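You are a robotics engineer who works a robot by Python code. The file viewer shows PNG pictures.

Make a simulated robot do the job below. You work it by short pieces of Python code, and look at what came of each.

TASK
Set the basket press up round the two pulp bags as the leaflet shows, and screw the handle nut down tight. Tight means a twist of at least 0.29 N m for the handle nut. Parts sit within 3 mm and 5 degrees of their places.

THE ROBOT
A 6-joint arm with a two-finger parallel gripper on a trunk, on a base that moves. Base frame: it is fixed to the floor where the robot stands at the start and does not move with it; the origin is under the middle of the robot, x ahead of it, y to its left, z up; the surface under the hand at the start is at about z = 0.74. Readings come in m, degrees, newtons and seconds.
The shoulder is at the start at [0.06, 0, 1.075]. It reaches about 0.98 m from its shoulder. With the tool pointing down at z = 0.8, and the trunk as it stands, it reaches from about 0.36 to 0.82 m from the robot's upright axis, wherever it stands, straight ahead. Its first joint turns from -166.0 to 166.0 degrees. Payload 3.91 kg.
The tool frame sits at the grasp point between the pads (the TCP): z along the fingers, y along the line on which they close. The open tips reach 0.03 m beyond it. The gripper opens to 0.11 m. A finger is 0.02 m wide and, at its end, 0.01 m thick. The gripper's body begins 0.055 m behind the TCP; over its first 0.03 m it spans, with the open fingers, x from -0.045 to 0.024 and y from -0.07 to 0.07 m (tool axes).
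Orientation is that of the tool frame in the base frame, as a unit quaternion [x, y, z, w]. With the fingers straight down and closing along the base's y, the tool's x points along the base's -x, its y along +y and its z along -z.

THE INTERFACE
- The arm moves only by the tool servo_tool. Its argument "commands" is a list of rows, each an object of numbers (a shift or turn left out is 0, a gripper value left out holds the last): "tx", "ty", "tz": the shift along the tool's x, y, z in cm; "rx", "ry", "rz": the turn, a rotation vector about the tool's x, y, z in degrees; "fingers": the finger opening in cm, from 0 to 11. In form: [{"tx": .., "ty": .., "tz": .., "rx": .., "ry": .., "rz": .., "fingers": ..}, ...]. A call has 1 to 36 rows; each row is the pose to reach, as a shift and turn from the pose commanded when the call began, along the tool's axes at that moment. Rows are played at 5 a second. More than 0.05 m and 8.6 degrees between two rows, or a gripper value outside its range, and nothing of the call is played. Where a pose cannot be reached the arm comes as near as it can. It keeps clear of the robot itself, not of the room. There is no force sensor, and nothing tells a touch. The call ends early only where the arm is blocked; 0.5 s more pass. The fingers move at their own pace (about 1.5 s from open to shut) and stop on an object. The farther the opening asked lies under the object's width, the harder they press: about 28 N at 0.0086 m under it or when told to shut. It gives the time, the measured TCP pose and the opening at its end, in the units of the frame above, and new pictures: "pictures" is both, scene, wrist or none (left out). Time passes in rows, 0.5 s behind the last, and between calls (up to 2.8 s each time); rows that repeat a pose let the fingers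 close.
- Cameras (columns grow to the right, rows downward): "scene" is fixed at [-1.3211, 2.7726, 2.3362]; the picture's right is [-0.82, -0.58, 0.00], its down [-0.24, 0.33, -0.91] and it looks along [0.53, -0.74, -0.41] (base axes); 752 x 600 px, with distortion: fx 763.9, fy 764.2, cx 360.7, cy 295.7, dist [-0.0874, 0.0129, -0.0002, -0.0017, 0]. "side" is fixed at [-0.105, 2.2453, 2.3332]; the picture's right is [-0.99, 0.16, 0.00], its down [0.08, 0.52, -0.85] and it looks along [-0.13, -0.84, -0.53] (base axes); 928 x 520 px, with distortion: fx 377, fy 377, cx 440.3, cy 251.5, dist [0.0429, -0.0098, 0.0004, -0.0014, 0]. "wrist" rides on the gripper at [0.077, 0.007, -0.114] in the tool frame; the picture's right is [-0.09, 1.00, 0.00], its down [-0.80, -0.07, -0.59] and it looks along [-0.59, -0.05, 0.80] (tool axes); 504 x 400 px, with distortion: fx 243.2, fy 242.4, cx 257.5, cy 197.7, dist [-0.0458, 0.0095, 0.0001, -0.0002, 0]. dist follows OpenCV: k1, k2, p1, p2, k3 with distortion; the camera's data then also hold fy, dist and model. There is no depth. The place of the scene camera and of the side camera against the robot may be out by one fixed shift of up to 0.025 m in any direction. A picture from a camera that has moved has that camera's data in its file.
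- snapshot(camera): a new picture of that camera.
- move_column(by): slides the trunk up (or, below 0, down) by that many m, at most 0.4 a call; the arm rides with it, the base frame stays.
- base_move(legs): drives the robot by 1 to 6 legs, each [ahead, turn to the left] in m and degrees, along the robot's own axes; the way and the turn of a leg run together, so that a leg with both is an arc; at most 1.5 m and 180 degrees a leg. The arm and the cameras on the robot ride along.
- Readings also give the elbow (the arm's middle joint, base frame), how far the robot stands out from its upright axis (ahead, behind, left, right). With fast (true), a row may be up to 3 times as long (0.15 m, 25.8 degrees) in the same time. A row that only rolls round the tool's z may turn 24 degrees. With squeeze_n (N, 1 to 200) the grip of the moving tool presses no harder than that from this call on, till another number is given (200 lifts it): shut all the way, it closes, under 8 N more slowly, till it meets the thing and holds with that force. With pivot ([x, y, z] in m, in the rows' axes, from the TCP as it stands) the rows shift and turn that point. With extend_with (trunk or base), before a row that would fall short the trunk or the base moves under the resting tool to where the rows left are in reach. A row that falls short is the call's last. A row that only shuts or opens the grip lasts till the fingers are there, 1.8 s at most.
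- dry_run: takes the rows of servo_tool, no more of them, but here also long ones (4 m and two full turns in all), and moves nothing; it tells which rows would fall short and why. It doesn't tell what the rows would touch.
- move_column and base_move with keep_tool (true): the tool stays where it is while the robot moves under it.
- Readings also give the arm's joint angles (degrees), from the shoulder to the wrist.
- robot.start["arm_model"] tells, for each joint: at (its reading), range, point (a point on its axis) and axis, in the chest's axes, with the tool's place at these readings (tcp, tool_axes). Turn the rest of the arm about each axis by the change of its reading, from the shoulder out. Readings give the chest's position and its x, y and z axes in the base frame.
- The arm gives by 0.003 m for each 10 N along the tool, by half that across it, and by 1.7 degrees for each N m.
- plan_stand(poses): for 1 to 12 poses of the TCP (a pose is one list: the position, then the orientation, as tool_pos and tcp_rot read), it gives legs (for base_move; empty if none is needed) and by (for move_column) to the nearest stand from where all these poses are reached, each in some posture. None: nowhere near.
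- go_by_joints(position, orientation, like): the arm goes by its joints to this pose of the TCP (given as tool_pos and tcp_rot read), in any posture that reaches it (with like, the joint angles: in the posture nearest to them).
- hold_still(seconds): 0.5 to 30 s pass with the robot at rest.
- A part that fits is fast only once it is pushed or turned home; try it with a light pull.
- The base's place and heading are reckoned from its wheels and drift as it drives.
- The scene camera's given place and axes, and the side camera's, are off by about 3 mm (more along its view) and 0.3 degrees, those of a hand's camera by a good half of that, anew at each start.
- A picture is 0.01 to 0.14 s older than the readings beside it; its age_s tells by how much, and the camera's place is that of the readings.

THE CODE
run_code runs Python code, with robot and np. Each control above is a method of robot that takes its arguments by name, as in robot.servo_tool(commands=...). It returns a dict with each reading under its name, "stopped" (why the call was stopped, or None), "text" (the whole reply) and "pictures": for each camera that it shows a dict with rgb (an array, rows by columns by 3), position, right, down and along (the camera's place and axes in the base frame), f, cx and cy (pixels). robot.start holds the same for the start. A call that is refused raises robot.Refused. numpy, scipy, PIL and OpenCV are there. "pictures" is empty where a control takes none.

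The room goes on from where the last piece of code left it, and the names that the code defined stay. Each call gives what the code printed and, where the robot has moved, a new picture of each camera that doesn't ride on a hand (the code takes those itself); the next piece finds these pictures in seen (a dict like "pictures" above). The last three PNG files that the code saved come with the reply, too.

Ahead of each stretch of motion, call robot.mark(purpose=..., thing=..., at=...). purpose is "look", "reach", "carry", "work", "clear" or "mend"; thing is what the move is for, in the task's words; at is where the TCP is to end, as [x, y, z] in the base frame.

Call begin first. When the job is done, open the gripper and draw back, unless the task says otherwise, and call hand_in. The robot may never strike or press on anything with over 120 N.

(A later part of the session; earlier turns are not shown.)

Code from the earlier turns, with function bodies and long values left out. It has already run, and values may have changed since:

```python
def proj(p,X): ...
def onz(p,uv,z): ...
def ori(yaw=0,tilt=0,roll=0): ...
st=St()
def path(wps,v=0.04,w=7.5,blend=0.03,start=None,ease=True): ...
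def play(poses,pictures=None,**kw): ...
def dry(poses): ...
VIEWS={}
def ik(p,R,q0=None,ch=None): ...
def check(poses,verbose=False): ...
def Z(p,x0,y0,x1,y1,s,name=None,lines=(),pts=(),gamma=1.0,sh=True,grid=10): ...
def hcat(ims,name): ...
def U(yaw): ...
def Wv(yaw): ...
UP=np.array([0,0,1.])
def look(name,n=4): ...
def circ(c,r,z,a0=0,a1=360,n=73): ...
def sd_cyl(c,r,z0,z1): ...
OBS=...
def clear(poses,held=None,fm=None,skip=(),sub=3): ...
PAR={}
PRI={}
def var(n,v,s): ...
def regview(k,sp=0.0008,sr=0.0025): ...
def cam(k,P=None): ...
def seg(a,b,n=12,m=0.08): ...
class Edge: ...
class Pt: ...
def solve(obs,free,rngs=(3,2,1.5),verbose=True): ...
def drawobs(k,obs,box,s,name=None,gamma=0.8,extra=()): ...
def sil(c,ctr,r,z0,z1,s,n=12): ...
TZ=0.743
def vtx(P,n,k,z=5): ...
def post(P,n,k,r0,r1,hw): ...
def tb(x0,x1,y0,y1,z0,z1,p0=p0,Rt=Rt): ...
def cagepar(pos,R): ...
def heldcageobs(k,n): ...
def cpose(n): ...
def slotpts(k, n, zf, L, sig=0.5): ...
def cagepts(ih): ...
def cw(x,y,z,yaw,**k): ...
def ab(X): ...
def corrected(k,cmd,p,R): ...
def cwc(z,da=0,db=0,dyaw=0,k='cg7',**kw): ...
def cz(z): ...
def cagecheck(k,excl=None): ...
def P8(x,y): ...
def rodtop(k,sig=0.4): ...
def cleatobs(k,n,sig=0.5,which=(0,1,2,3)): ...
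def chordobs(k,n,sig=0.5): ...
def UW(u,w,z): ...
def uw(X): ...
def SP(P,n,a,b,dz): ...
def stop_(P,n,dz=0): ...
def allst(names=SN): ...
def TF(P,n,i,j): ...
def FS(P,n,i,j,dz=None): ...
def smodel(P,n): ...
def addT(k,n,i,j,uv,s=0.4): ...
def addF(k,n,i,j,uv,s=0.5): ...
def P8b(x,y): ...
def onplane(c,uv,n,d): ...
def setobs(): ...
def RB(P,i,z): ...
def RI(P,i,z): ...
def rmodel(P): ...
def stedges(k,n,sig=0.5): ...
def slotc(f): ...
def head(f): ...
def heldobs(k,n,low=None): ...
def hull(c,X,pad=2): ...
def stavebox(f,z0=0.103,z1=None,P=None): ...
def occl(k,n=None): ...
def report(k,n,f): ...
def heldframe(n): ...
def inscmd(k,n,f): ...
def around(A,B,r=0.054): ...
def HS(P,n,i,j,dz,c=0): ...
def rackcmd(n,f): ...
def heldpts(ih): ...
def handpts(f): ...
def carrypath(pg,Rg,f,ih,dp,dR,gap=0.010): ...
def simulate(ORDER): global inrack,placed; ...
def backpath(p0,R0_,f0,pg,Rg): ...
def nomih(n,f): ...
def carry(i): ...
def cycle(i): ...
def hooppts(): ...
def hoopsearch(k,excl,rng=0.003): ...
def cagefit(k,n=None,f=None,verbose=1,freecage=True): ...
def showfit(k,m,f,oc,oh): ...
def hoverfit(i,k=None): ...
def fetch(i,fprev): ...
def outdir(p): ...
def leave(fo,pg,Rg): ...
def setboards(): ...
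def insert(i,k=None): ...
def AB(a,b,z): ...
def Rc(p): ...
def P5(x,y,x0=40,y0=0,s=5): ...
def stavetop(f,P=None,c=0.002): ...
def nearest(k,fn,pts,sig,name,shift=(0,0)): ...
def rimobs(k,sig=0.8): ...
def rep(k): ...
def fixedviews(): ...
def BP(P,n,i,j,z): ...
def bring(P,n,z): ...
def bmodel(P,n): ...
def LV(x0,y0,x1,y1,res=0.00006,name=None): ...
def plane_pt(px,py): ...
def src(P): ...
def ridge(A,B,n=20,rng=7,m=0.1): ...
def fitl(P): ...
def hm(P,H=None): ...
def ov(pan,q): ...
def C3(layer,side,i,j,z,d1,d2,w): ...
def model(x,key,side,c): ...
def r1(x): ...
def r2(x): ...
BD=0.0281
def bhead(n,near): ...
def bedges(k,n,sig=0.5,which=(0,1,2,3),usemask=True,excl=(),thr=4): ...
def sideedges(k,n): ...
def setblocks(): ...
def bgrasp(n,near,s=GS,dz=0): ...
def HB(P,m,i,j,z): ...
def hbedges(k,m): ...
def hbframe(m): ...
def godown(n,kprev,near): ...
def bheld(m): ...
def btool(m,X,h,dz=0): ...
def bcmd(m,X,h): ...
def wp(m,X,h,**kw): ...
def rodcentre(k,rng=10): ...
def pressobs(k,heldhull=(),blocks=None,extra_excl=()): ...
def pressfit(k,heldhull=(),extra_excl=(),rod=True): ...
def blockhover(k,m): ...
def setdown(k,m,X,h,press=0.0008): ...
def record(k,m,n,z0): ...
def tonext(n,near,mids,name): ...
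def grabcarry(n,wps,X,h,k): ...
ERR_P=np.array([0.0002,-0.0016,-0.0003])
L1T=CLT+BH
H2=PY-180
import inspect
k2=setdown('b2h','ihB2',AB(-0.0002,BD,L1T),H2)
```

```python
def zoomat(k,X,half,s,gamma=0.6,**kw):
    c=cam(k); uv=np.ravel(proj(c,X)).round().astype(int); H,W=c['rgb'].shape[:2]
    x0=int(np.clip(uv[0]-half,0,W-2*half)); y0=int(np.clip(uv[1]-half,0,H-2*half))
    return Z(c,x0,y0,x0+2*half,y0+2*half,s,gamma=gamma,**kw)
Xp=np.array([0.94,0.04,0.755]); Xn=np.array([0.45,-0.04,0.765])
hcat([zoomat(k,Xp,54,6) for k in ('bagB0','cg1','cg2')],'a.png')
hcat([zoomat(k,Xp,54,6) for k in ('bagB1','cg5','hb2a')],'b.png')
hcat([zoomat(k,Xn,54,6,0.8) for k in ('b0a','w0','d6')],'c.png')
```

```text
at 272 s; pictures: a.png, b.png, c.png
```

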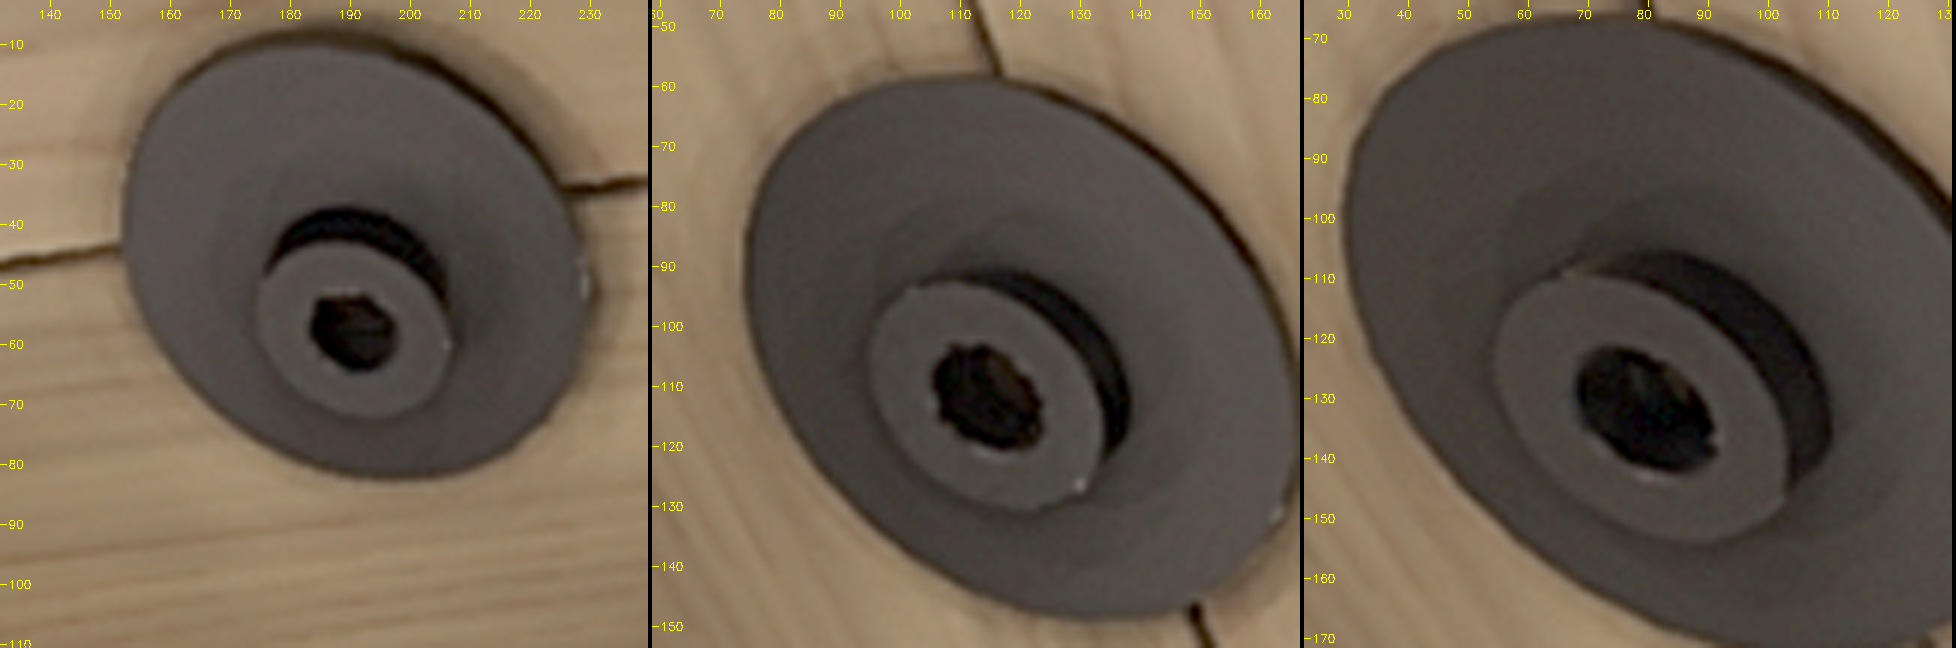

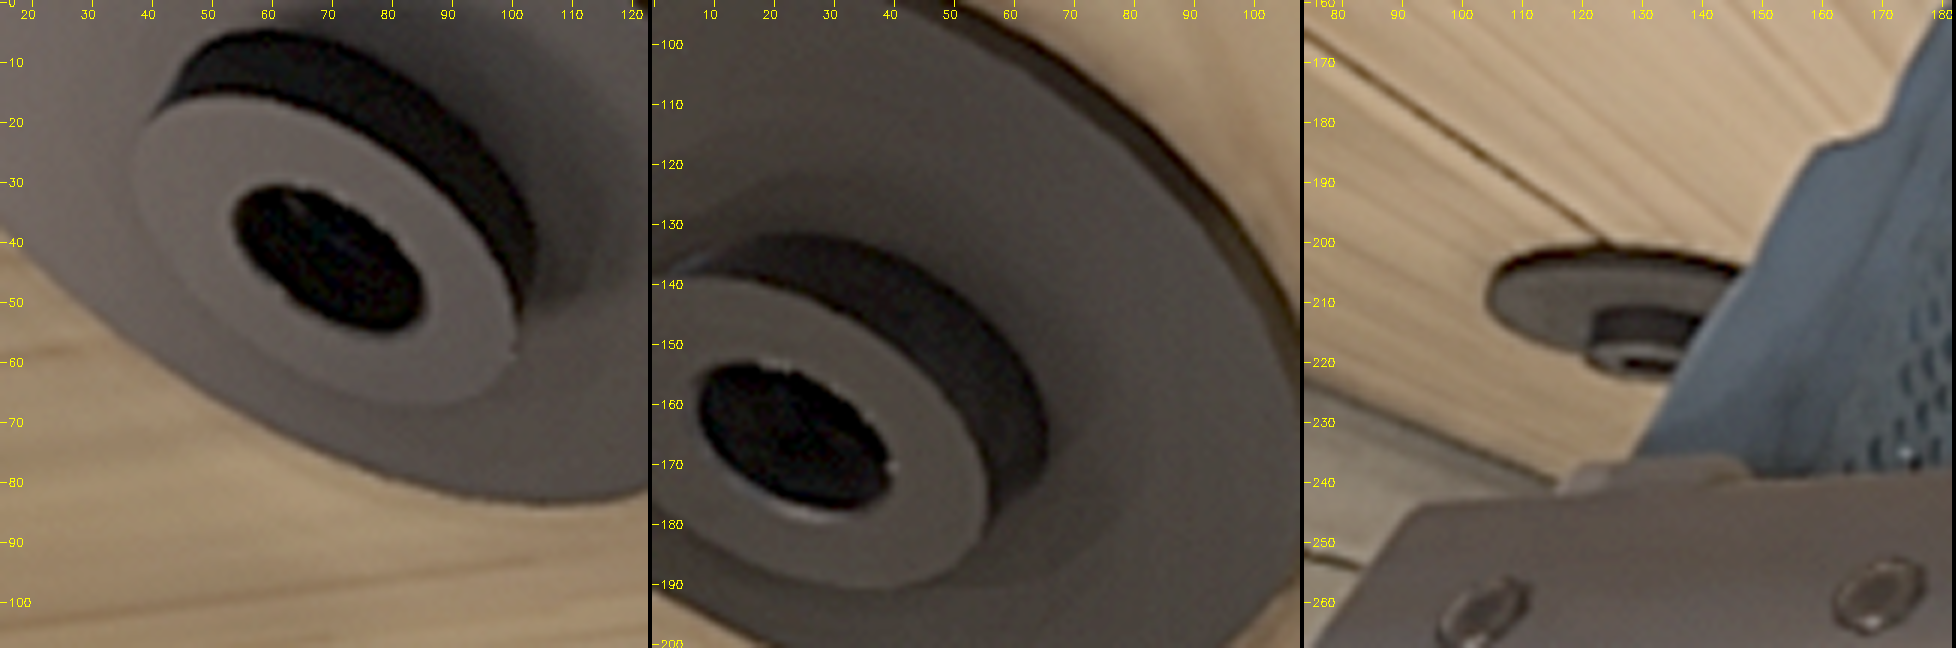

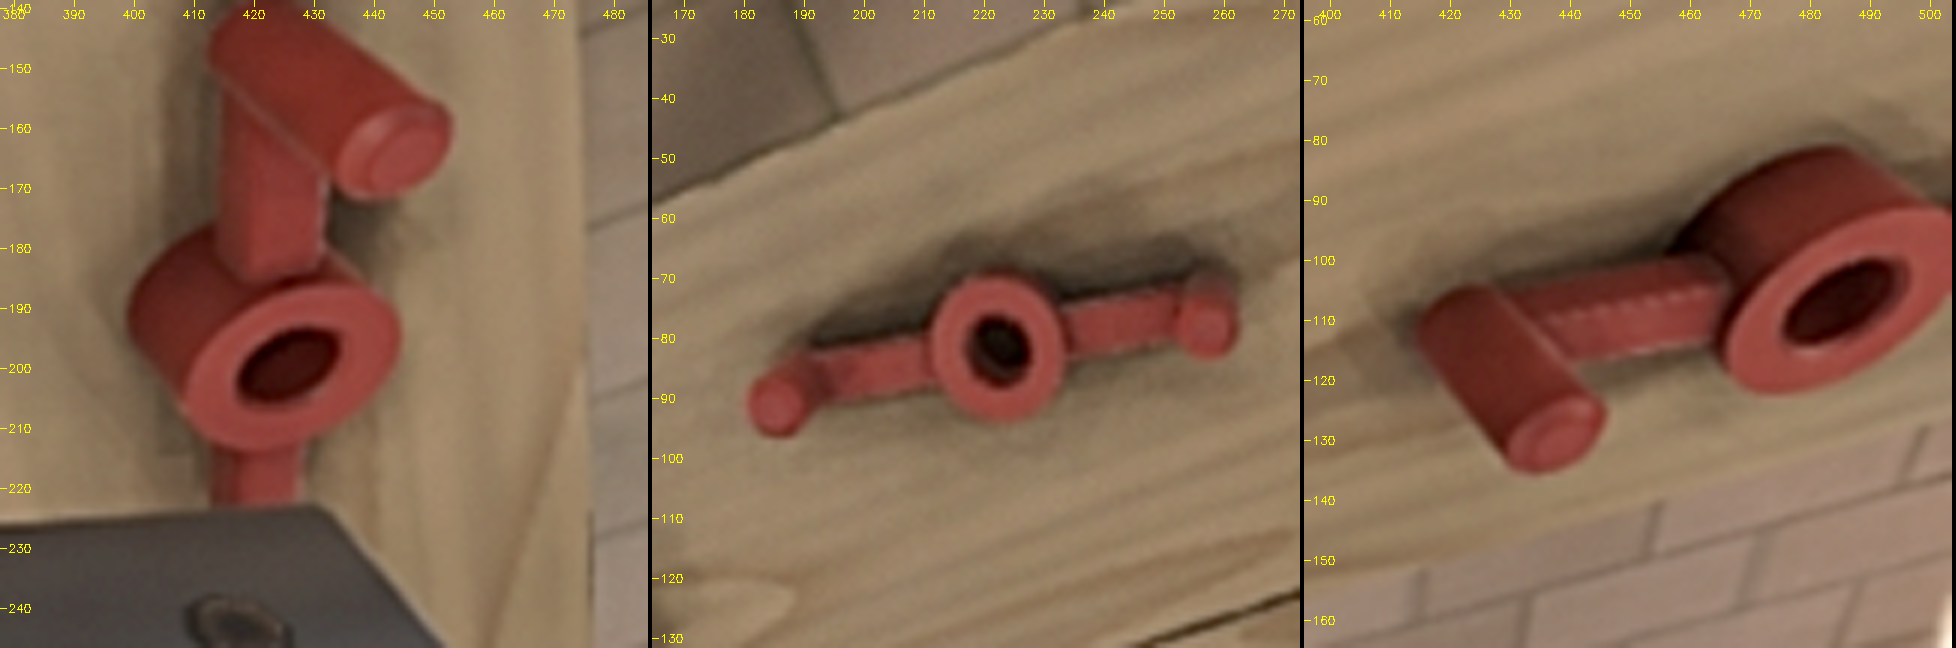

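```python
def nearang(c,ctr): d=c['position'][:2]-np.array(ctr[:2]); return np.degrees(np.arctan2(d[1],d[0]))
# pl: x,y,z0 ; plg: R,t,Rb,hb,Rh
var('pl',[0.94,0.04,TZ],[0.02,0.02,0.0005]); var('plg',[0.05,0.006,0.02,0.02,0.0095],[0.01,0.004,0.01,0.01,0.003])
o=[Pt(k,lambda P,c:P['pl']+P['plg'][3]*UP,uv,0.7) for k,uv in (('bagB0',(190.3,58.2)),('cg1',(114.5,111.8)),('cg2',(79.5,132)),('bagB1',(69.5,42.7)),('cg5',(23.5,165.5)),('hb2a',(130,220)))]
solve(o,['pl','plg'],rngs=(0,),verbose=2)
c=cam('cg1'); z=PAR['pl'][2]+PAR['plg'][3]
for nm,uv,zz in (('boss',(95,106),z),('boss',(133.5,118),z),('hole',(105.5,109),z),('hole',(123.5,115),z),('rim',(74,90),TZ+.006),('rim',(133,148.5),TZ+.006),('rim',(108,58),TZ+.006)):
    X=np.ravel(onz(c,uv,zz)); print(nm,np.linalg.norm(X[:2]-PAR['pl'][:2]))
```

```text
pl [0.9326 0.0471 0.743 ] +- [0.0004 0.0003 0.0005]
plg [0.05   0.006  0.02   0.0235 0.0095] +- [0.01   0.004  0.01   0.0007 0.003 ]
   bagB0  2 mean -0.14 rms 0.34
   cg1  2 mean 0.12 rms 1.09
   cg2  2 mean 0.36 rms 0.50
   bagB1  2 mean 1.00 rms 1.21
   cg5  2 mean -0.37 rms 0.42
   hb2a  2 mean 1.65 rms 1.84
boss 0.021381640053457548
boss 0.01881004915027104
hole 0.010645699253016859
hole 0.008408425041323317
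rim 0.05253796416866813
rim 0.05221435883572966
rim 0.048109533945888426
at 272 s; pictures: none, as the robot has not moved
```

```python
def pledges(k,n='pl',side=True,sig=0.5,excl=(),usemask=True):
    c0=cam(k); a=nearang(c0,PAR[n]); G='plg'
    E=[Edge(k,lambda P,c:circ(P[n],P[G][0],P[n][2]+P[G][1],a+100,a+260,24),name='rimfar',sig=sig,excl=excl,usemask=usemask),
       Edge(k,lambda P,c:circ(P[n],P[G][4],P[n][2]+P[G][3],0,345,24),name='hole',sig=sig,excl=excl,usemask=usemask),
       Edge(k,lambda P,c:circ(P[n],P[G][2],P[n][2]+P[G][3],a-70,a+70,16),name='bosstop',sig=sig,excl=excl,usemask=usemask),
       Edge(k,lambda P,c:circ(P[n],P[G][2],P[n][2]+P[G][3],a+100,a+260,16),name='bossfar',sig=sig,thr=1.5,excl=excl,usemask=usemask)]
    if side: E+=[Edge(k,lambda P,c:circ(P[n],P[G][2],P[n][2]+P[G][1],a-50,a+50,12),name='bossfoot',sig=sig,excl=excl,usemask=usemask),
       Edge(k,lambda P,c:circ(P[n],P[G][0],P[n][2],a-50,a+50,16),name='rimfoot',sig=sig*1.5,excl=excl,usemask=usemask)]
    return E
KS=['bagB0','bagB1','cg1','cg2','cg3','cg4','cg5','cg6']
saved={k:(PAR['v_'+k].copy(),PRI['v_'+k]) for k in KS}
var('plg',[0.051,0.005,0.02,0.0225,0.0095],[0.01,0.004,0.01,0.01,0.003])
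op=[e for k in KS for e in pledges(k)]
solve(op,['pl','plg'],rngs=(4,3),verbose=1)
solve(op,['pl','plg']+['v_'+k for k in KS],rngs=(2,1.5),verbose=0); print(PAR['pl'],PAR['plg'])
hcat([drawobs('cg2',op,(20,60,150,180),5,gamma=0.6),drawobs('bagB1',op,(0,0,160,120),5,gamma=0.6),drawobs('bagB0',op,(140,0,240,120),5,gamma=0.6)],'a.png')
```

```text
pl [0.9331 0.0481 0.7446] +- [0.0001 0.     0.0002]
plg [0.0493 0.0084 0.0199 0.0218 0.0093] +- [0.0001 0.0003 0.     0.0002 0.    ]
[0.9341 0.0485 0.7435] [0.0495 0.0084 0.02   0.0218 0.0094]
at 272 s; pictures: a.png
```

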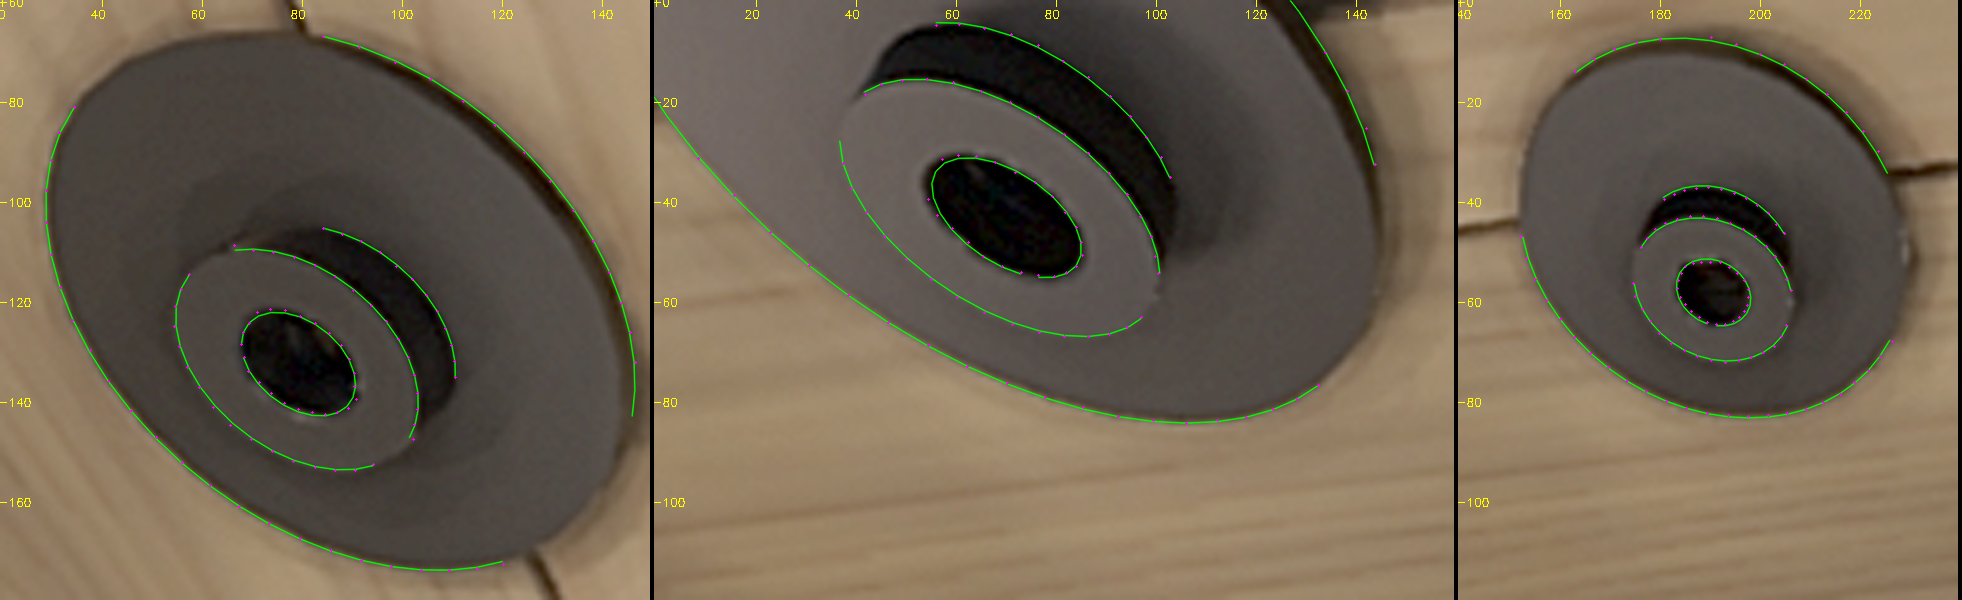

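```python
hcat([Z(cam('b0a'),390,125,465,228,9,gamma=0.8,grid=5),Z(cam('d6'),405,70,504,145,9,gamma=0.8,grid=5)],'a.png')
hcat([Z(cam('h6'),385,35,485,105,9,gamma=0.8,grid=5),Z(cam('hb2a'),345,175,430,240,9,gamma=0.8,grid=5)],'b.png')
Z(cam('w0'),175,60,268,105,14,'c.png',gamma=0.8,grid=5);
```

```text
at 272 s; pictures: a.png, b.png, c.png
```

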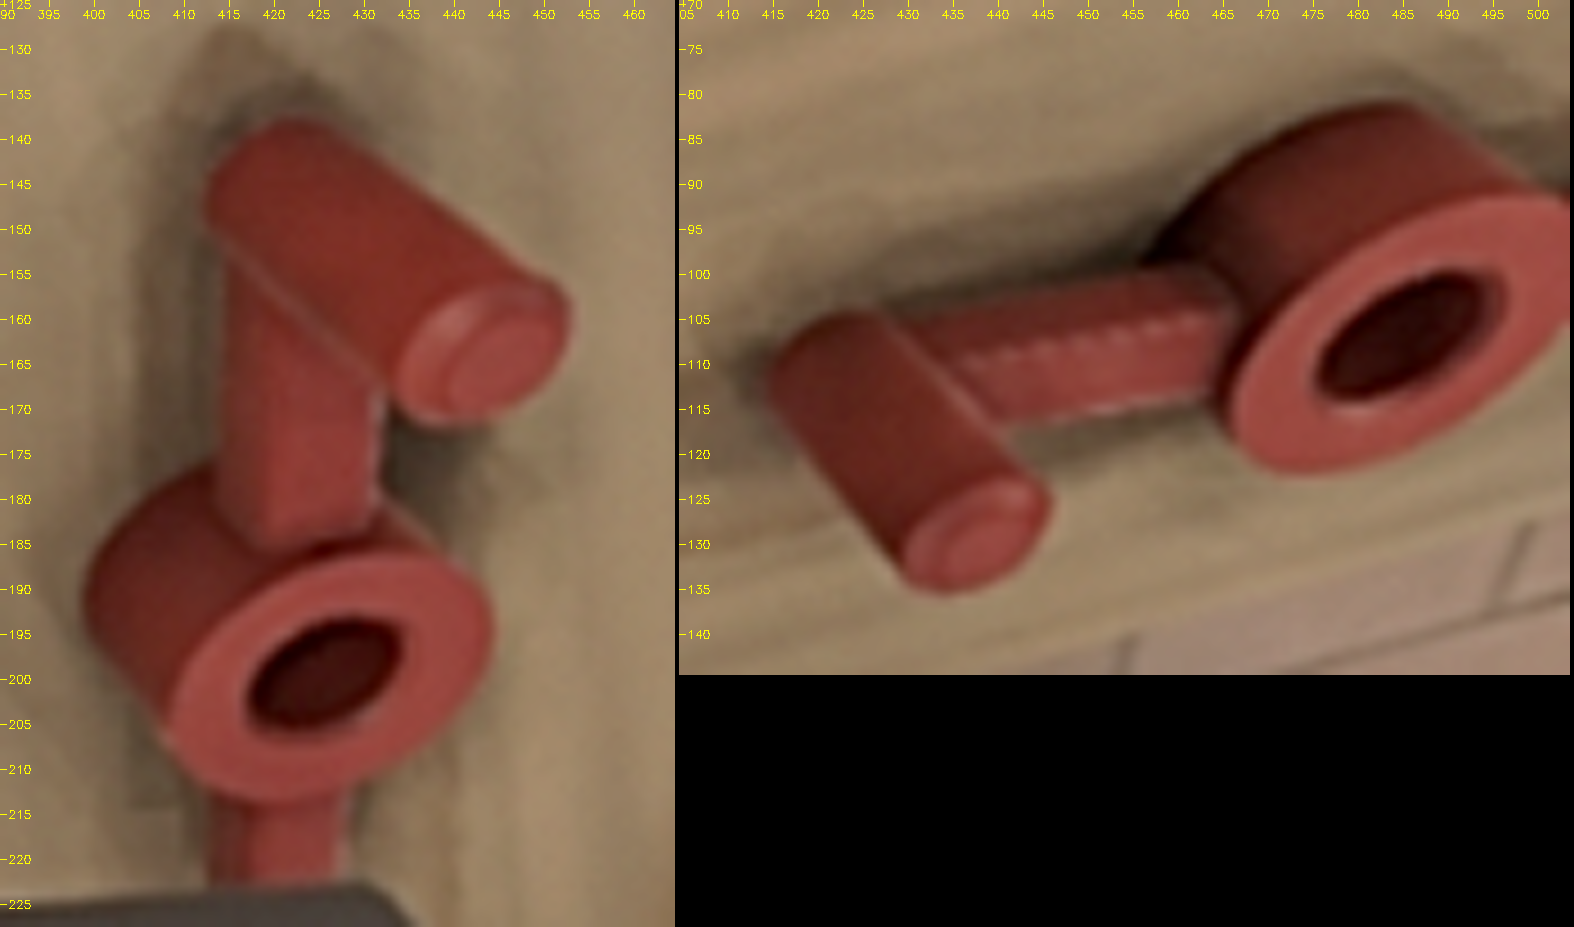

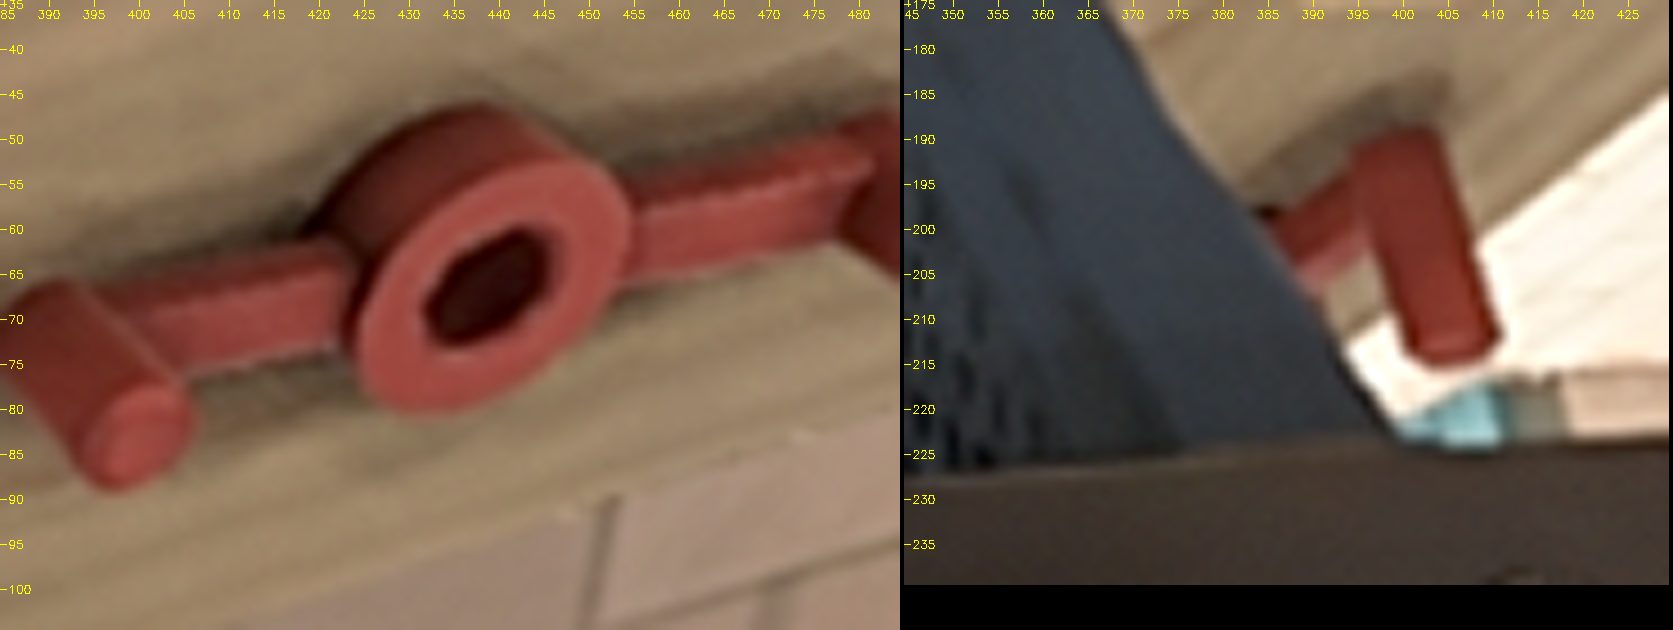

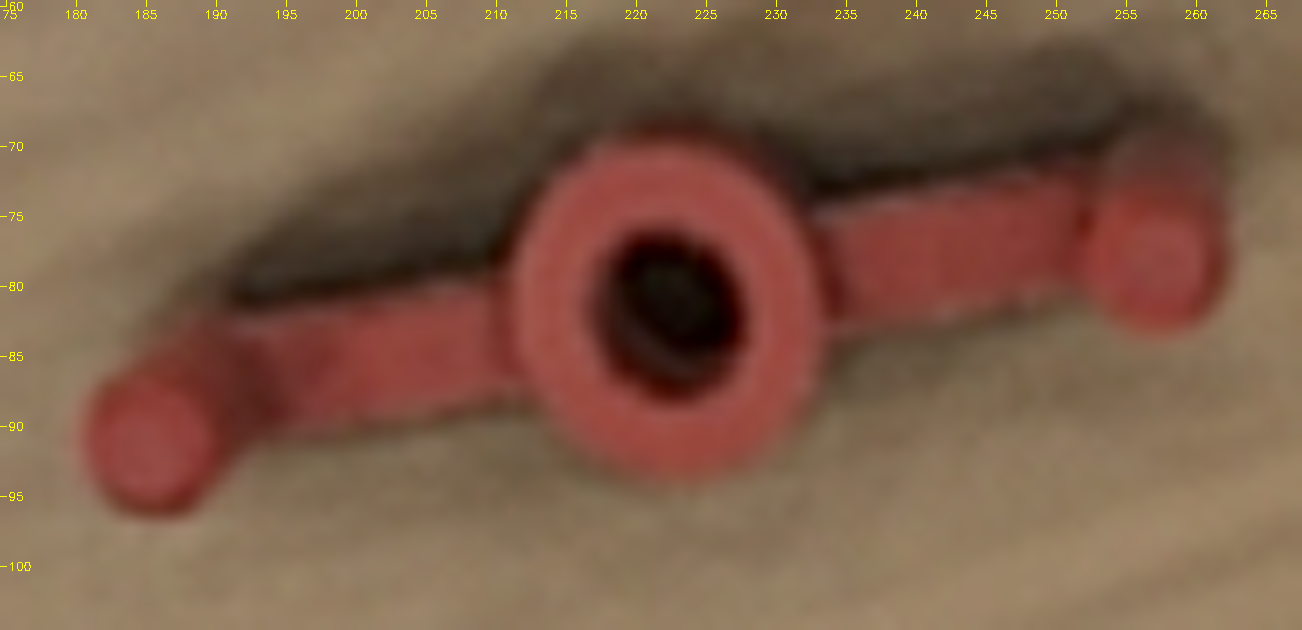

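```python
# nt: x,y,z0,yaw ; ntg: Rhub,H,Rhole,Dpeg,Rpeg,zpegtop,zpegfoot,armhalf,zarmtop
var('nt',[0.45,-0.04,TZ,95],[0.02,0.02,0.0005,20]); var('ntg',[0.02,0.028,0.009,0.06,0.008,0.055,0.01,0.006,0.022],[0.005,0.01,0.003,0.02,0.003,0.02,0.01,0.003,0.01])
def peg(P,s,n='nt'): return P[n][:3]+s*P['ntg'][3]*U(P[n][3])
o=[Pt(k,lambda P,c:P['nt'][:3]+P['ntg'][1]*UP,uv,0.7,'hub') for k,uv in (('b0a',(426,199.8)),('d6',(485.5,106.8)),('h6',(439,66.5)),('w0',(222.3,82)))]
o+=[Pt(k,lambda P,c,s=s:peg(P,s)+P['ntg'][5]*UP,uv,0.7,'peg') for k,uv,s in (('b0a',(445.3,164.8),-1),('d6',(438.8,130),1),('h6',(400,84),1),('w0',(185.3,91.5),1),('w0',(257.5,78.3),-1))]
for k in ('b0a','d6','h6','w0'):
    c=cam(k); print(k,c['position'].round(3),[np.ravel(proj(c,peg(PAR,s)+0.05*UP)).round() for s in(1,-1)])
```

```text
b0a [ 0.602 -0.246  0.99 ] [array([441., 244.]), array([452., 161.])]
d6 [0.637 0.213 1.02 ] [array([443., 134.]), array([559., 113.])]
h6 [0.637 0.212 1.131] [array([404.,  88.]), array([494.,  70.])]
w0 [0.374 0.037 1.241] [array([252.,  74.]), array([183.,  87.])]
at 272 s; pictures: none, as the robot has not moved
```

```python
o=[Pt(k,lambda P,c:P['nt'][:3]+P['ntg'][1]*UP,uv,0.7,'hub') for k,uv in (('b0a',(426,199.8)),('d6',(485.5,106.8)),('h6',(439,66.5)),('w0',(222.3,82)))]
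o+=[Pt(k,lambda P,c,s=s:peg(P,s)+P['ntg'][5]*UP,uv,0.7,'peg') for k,uv,s in (('b0a',(445.3,164.8),-1),('d6',(438.8,130),1),('h6',(400,84),1),('w0',(185.3,91.5),-1),('w0',(257.5,78.3),1))]
solve(o,['nt','ntg'],rngs=(0,),verbose=2)
def NP(P,x,y,z,n='nt'): return P[n][:3]+x*U(P[n][3])+y*U(P[n][3]+90)+z*UP
def nutedges(k,n='nt',sig=0.5,pegs=(1,-1),full=True,usemask=True,excl=()):
    c0=cam(k); a=nearang(c0,PAR[n]); G='ntg'; kw=dict(sig=sig,usemask=usemask,excl=excl)
    E=[Edge(k,lambda P,c:circ(P[n],P[G][0],P[n][2]+P[G][1],0,350,36),name='hubtop',**kw),
       Edge(k,lambda P,c:circ(P[n],P[G][2],P[n][2]+P[G][1],a-70,a+70,10),name='hole',**kw)]
    for s in pegs:
        ap=nearang(c0,peg(PAR,s,n))
        E.append(Edge(k,lambda P,c,s=s,ap=ap:circ(peg(P,s,n),P[G][4],P[n][2]+P[G][5]-0.002,ap+100,ap+260,8),name='pegtop%d'%s,**kw))
        if full:
            E+=[Edge(k,lambda P,c,s=s,q=q:sil(c,peg(P,s,n),P[G][4],P[n][2]+0.033,P[n][2]+P[G][5]-0.005,q,5),name='pegside',**kw) for q in(1,-1)]
            if (c0['position']-peg(PAR,s,n))@U(PAR[n][3])*s>-0.02: E.append(Edge(k,lambda P,c,s=s,ap=ap:circ(peg(P,s,n),P[G][4],P[n][2]+P[G][6],ap-50,ap+50,6),name='pegfoot',**kw))
        sd=np.sign((c0['position']-PAR[n][:3])@U(PAR[n][3]+90))
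        E.append(Edge(k,lambda P,c,s=s:seg(NP(P,s*0.028,-sd*P[G][7],P[G][8],n),NP(P,s*0.045,-sd*P[G][7],P[G][8],n),6,0),name='armfar',**kw))
        E.append(Edge(k,lambda P,c,s=s:seg(NP(P,s*0.028,sd*P[G][7],P[G][8],n),NP(P,s*0.045,sd*P[G][7],P[G][8],n),6,0),name='armnear',**kw))
        if full: E.append(Edge(k,lambda P,c,s=s:seg(NP(P,s*0.028,sd*P[G][7],P[G][6],n),NP(P,s*0.045,sd*P[G][7],P[G][6],n),6,0),name='armlow',**kw))
    return E
on=nutedges('b0a',pegs=(-1,))+nutedges('d6',pegs=(1,))+nutedges('h6',pegs=(1,))+nutedges('w0',full=False)
solve(on+o,['nt','ntg'],rngs=(3,2),verbose=1)
solve(on,['nt','ntg','v_b0a','v_d6','v_h6','v_w0'],rngs=(1.5,1.5),verbose=0); print(PAR['nt'],PAR['ntg'])
hcat([drawobs('b0a',on,(390,125,465,228),8),drawobs('d6',on,(405,70,504,145),8)],'a.png')
hcat([drawobs('h6',on,(385,35,485,105),8),drawobs('w0',on,(175,60,268,105),10)],'b.png')
```

```text
nt [ 0.4577 -0.0348  0.743  94.428 ] +- [0.0004 0.0003 0.0005 0.3733]
ntg [0.02   0.0265 0.009  0.0638 0.008  0.052  0.01   0.006  0.022 ] +- [0.005  0.0009 0.003  0.0005 0.003  0.0009 0.01   0.003  0.01  ]
   b0a hub 2 mean -0.04 rms 0.10
   d6 hub 2 mean 0.14 rms 0.48
   h6 hub 2 mean -0.06 rms 0.37
   w0 hub 2 mean 0.19 rms 0.22
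   b0a peg 2 mean -0.15 rms 0.15
   d6 peg 2 mean 0.11 rms 0.13
   h6 peg 2 mean -0.09 rms 0.26
   w0 peg 2 mean 0.11 rms 0.39
   w0 peg 2 mean 0.11 rms 0.32
nt [ 0.4576 -0.0348  0.743  94.661 ] +- [0.0001 0.0001 0.0005 0.0802]
ntg [0.0201 0.0269 0.0098 0.064  0.0083 0.0523 0.0094 0.0071 0.0219] +- [0.0001 0.0005 0.0001 0.0001 0.0001 0.0006 0.0006 0.0001 0.0005]
[ 0.4581 -0.0347  0.743  94.6311] [0.02   0.0269 0.0097 0.0642 0.0083 0.0526 0.0097 0.0068 0.0219]
at 272 s; pictures: a.png, b.png
```

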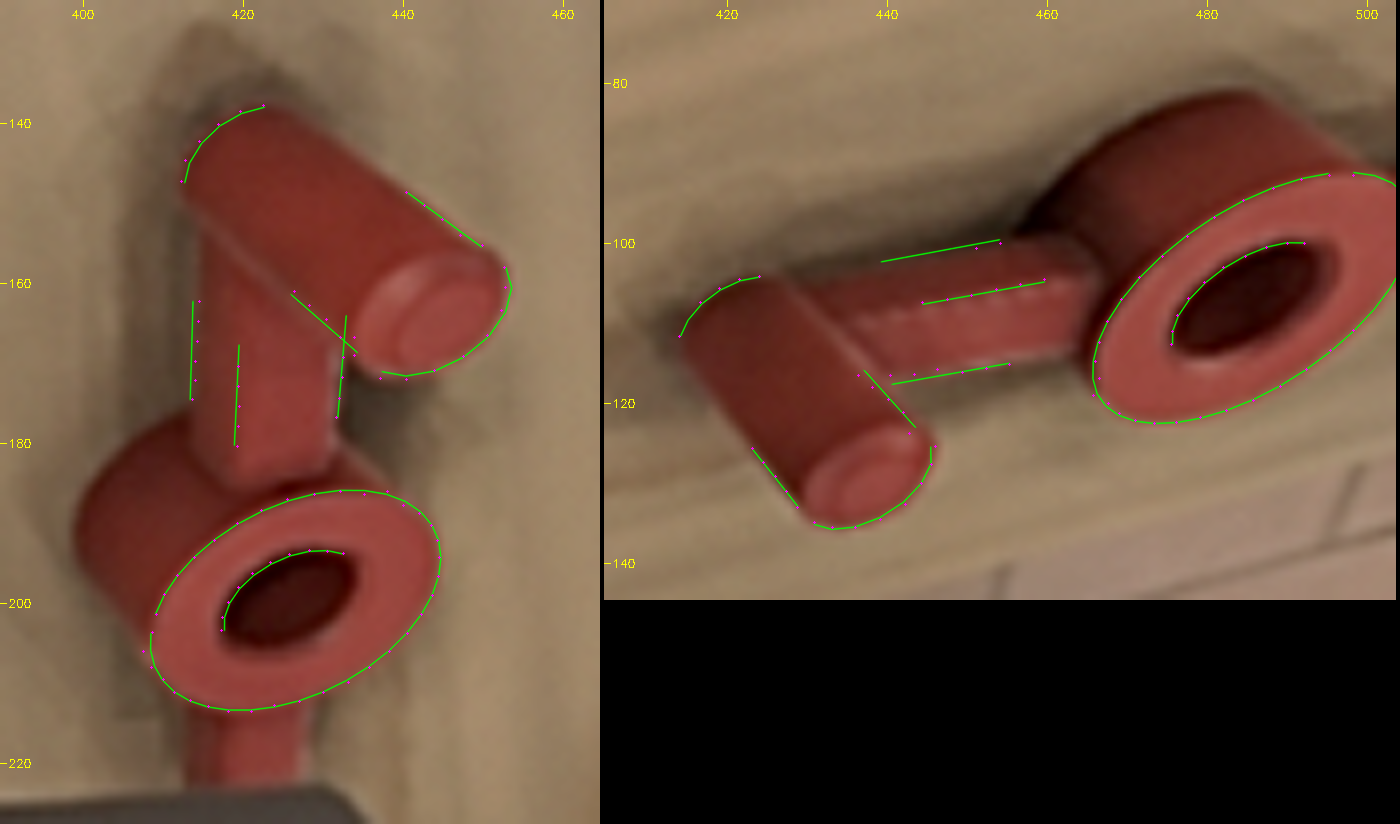

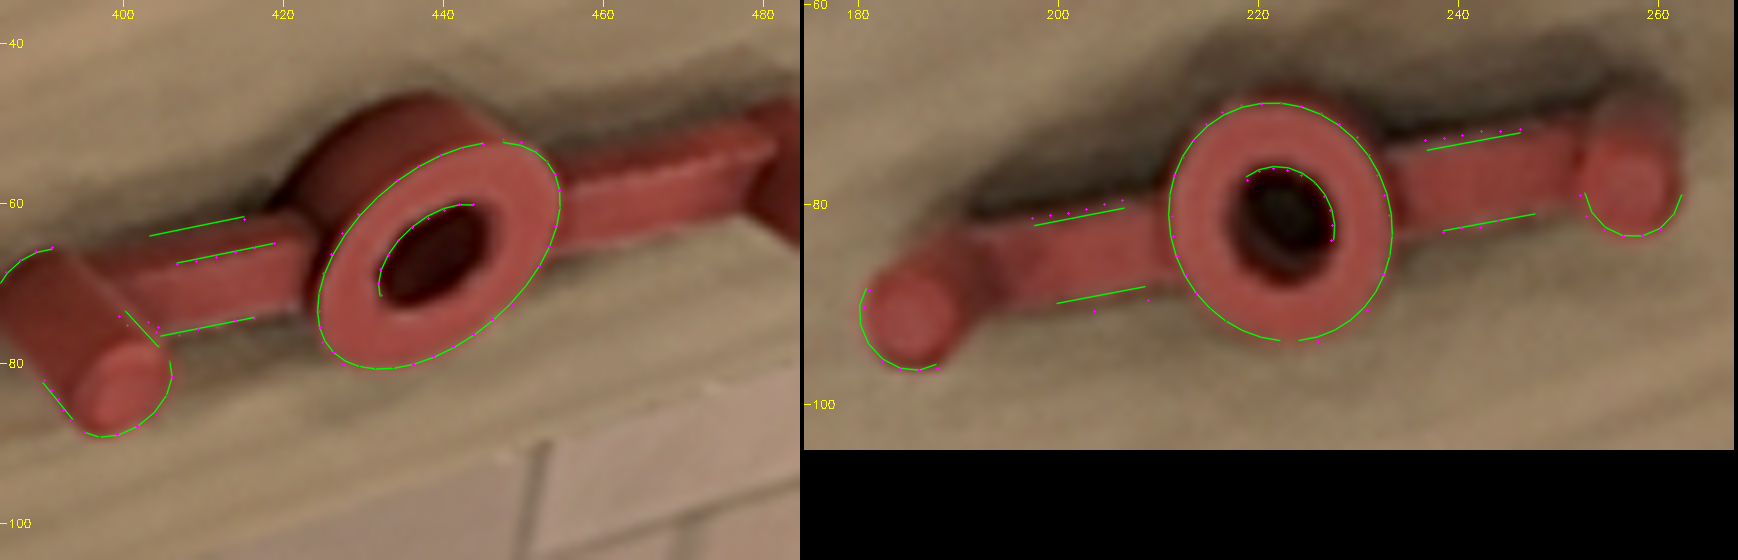

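```python
print({k:v for k,v in st.last.items() if k not in('text','pictures')})
q=np.array(st.last['joint angles'],float)
for dz in (0,0.05,0.08,0.1,0.11):
    for z in (0.771,0.83,0.87,0.92):
        q2,e,m=ik(np.array([0.458,-0.035,z-dz]),ori(94.6),np.array([8,20,0,130,0,30,-100.]))
        print(dz,z,q2.round(0),round(e,4),round(m,1))
q2,e,m=ik(np.array([0.934,0.0485,0.777]),ori(-10),q); print(q2,e,m)
```

```text
{'stopped': None, 'time_s': 271.7, 'tool_pos': [0.5208, 0.2521, 0.9811], 'tcp_rot': [0.607, 0.795, -0.001, 0.003], 'opening': 0.0269, 'joint angles': [-39.1, 14.9, 0.0, 126.6, -0.6, 38.5, 114.4], 'elbow': [0.3164, 0.0874, 1.4529], "joints allow a turn about the tool's z of": [50.0, -280.0], 'trunk travel left (down, up)': [-0.5, 0.11], 'robot x, y, heading': [0.1472, 0.0019, -0.2], 'stands out': [0.431, 0.26, 0.353, 0.263], 'chest position': [0.1508, -0.0003, 1.0754], 'chest axes': [[1.0, 0.0012, -0.0002], [-0.0012, 1.0, -0.0001], [0.0002, 0.0001, 1.0]]}
0 0.771 [   8.   43.    0.  151.   -0.  -13. -103.] 0.0 -3.8
0 0.83 [   8.   29.    0.  153.   -0.   -2. -102.] 0.0 -6.3
0 0.87 [   8.   20.    0.  154.    0.    6. -103.] 0.0 -6.8
0 0.92 [   8.    9.    0.  153.    0.   18. -103.] 0.0 -6.1
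0.05 0.771 [   8.   53.    0.  147.   -0.  -20. -103.] 0.0 -0.2
0.05 0.83 [   8.   41.    0.  151.   -0.  -12. -103.] 0.0 -4.3
0.05 0.87 [   8.   32.    0.  153.   -0.   -5. -103.] 0.0 -6.0
0.05 0.92 [   8.   20.    0.  154.    0.    6. -103.] 0.0 -6.8
0.08 0.771 [   8.   59.    0.  145.   -0.  -23. -103.] 0.0 2.4
0.08 0.83 [   8.   47.    0.  149.   -0.  -16. -103.] 0.0 -2.4
0.08 0.87 [   8.   38.    0.  152.   -0.  -10. -103.] 0.0 -4.8
0.08 0.92 [   8.   27.    0.  154.   -1.   -0. -102.] 0.0 -6.5
0.1 0.771 [   8.   62.    0.  143.   -0.  -25. -103.] 0.0 4.4
0.1 0.83 [   8.   51.    0.  148.   -0.  -19. -103.] 0.0 -1.0
0.1 0.87 [   8.   43.    0.  151.   -0.  -13. -103.] 0.0 -3.7
0.1 0.92 [   8.   32.    0.  153.   -0.   -5. -103.] 0.0 -6.0
0.11 0.771 [   8.   64.    0.  142.   -0.  -26. -103.] 0.0 5.4
0.11 0.83 [   8.   53.    0.  147.   -0.  -20. -103.] 0.0 -0.2
0.11 0.87 [   8.   45.    0.  150.   -0.  -15. -103.] 0.0 -3.1
0.11 0.92 [   8.   34.    0.  153.   -0.   -6. -103.] 0.0 -5.7
[-3.7927 73.5685  0.     49.5221  0.0059 56.9076 13.8582] 2.188048002575464e-09 44.43154237742425
at 272 s; pictures: none, as the robot has not moved
```

```python
PLR,PLT,PBR,PBH=0.05,0.008,0.02,0.022
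def setplate(c,z0):
    OBS['plate']=sd_cyl(c,PLR,z0,z0+PLT); OBS['boss']=sd_cyl(c,PBR,z0,z0+PBH)
setplate(PAR['pl'].copy(),TZ)
HP=-15.
p0,R0_=st.p.copy(),st.R; p1=p0-0.0012*outdir(p0); fw=-R0_.apply([1,0,0])
pv=np.r_[PAR['pl'][:2],TZ+PLT+0.002+0.0245+0.07]; Rv=ori(HP)
pl=path([dict(p=p1+0.014*UP+0.002*fw,v=0.016),dict(p=p1+0.042*UP+0.008*fw,v=0.028),dict(p=p1+0.062*UP+0.03*fw+np.array([0.03,0,0]),v=0.04),dict(p=np.array([0.72,0.13,1.02]),R=ori(-48),f=5.6),dict(p=np.array([0.90,0.055,0.90]),R=ori(HP-2)),dict(p=pv,R=Rv)],start=(p1,R0_,4.2),v=0.044,w=8)
check(pl); st.f=4.2; res=clear(pl); st.f=0; dry(pl); assert min(v[0] for v in res.values())>0.003
robot.mark(purpose='clear',thing='block',at=[float(x) for x in pl[2][0]])
play([(p0,R0_,4.2)]+pl[:3])
k='s4'; p=look(k); p['open']=st.last['opening']; p['cmd']=(st.p+ERR_P,st.R); regview(k,0.001)
o=pressfit(k,[]); drawobs(k,o,(0,0,504,240),3.8,'a.png')
rest=pl[3:]
```

```text
rows 16 margin 20.9 max joint step 10.5 end [-4. 67.  0. 52.  0. 61. 19.]
clear: fing/B2 5.3@0, fing/B0 11.4@0, fing/B1 13.4@0, body/rod 21.2@0, fing/rod 24.1@0, fing/stv3 35.5@0, fing/cleatN 39.0@0, fing/stv4 39.0@0
every row is in reach
t 273.2 pos [0.5325, 0.2353, 1.0305] err mm [-1.9 -1.5 -1.3] deg [-0.11 -0.08  0.01] open 0.0423 j [-36.1, 10.1, 0.0, 123.4, -0.4, 46.9, 111.2] stopped None
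s4 cam-cmd mm [-1.   1.6 -1.2] deg [ 0.03 -0.19  0.  ]
Traceback (most recent call last):
  File "code24", line 38, in search
    c=cam(s.k); vk=s.k[2:] if s.k.startswith('T:') else s.k; p=VIEWS[vk]; X=s.fn(PAR,c); uv=fproj(c,X)
                                                                            ~~~~^^^^^^^
  File "code77", line 10, in <lambda>
    o.append(Edge(k,lambda P,c,i=i:seg(hbmodel(P,n)[1][i],hbmodel(P,n)[1][i+1],4 if i%2==0 else 10,0.2 if i%2==0 else 0.06),name=n+'c%d'%i,sig=sig,thr=4))
                                       ~~~~~~~^^^^^
  File "code38", line 11, in hbmodel
    R,f,t,co,cw,cl,H=P['hb']; L=hbchord(P); A=hbarc(P,n,t)
                                              ~~~~~^^^^^^^
  File "code38", line 9, in hbarc
    R,f=P['hb'][:2]; A=np.arccos(f/R); return np.array([HP(P,n,R*np.sin(t),R*np.cos(t),z) for t in np.linspace(t0*A,t1*A,m)])
                                                        ~~^^^^^^^^^^^^^^^^^^^^^^^^^^^^^^^
TypeError: 'float' object is not callable
at 273 s; pictures: scene, side
```

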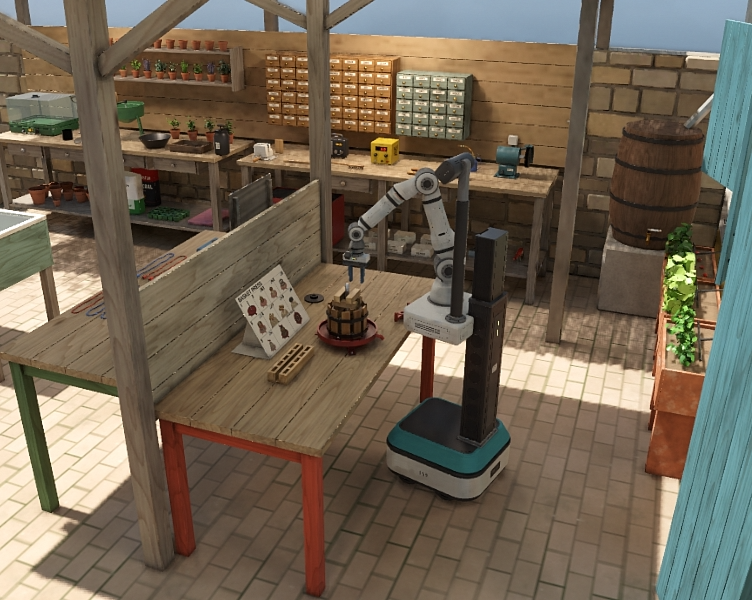

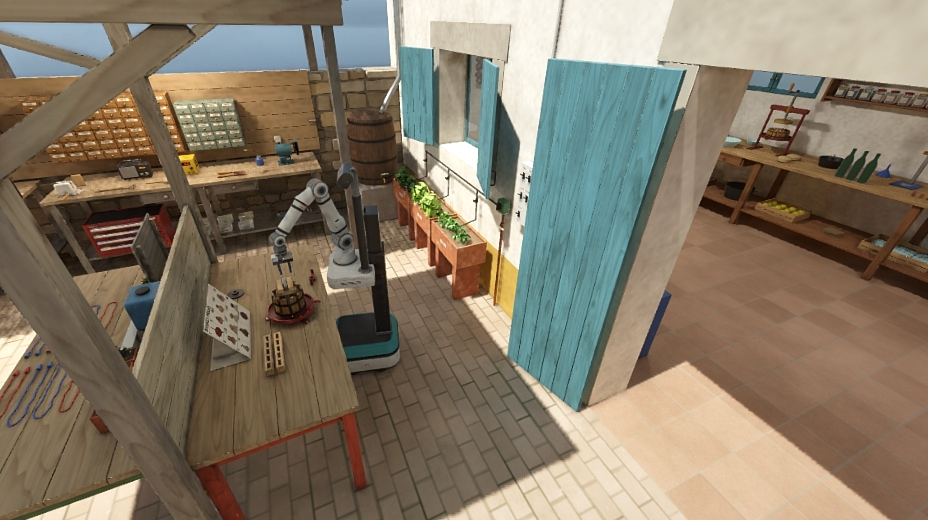

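```python
import linecache
rest=pl[3:]; HPL=-15.
src={n:''.join(v[2]) for n,v in linecache.cache.items() if n.startswith('code') and len(v)>2}
def HP(P,n,a,b,z):
    x,y,t,z0=P[n]; return np.array([x,y,z0])+b*U(t)+a*Wv(t)+z*UP
SRC=src; del src
k='s4'; o=pressfit(k,[]); drawobs(k,o,(0,0,504,240),3.8,'a.png')
for n,s in SRC.items():
    if 'def pressfit' in s: print(n)
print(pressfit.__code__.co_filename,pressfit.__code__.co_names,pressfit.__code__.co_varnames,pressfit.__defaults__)
```

```text
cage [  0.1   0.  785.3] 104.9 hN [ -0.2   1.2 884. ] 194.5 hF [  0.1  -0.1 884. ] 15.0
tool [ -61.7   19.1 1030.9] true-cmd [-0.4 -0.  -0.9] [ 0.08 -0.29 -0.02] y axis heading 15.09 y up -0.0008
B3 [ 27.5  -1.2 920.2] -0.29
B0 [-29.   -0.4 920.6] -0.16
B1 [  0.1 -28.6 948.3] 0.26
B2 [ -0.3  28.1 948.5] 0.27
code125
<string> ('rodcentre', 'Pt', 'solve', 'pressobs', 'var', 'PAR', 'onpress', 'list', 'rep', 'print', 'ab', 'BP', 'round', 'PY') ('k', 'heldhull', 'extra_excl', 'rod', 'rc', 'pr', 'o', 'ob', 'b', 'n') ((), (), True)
at 273 s; pictures: a.png
```

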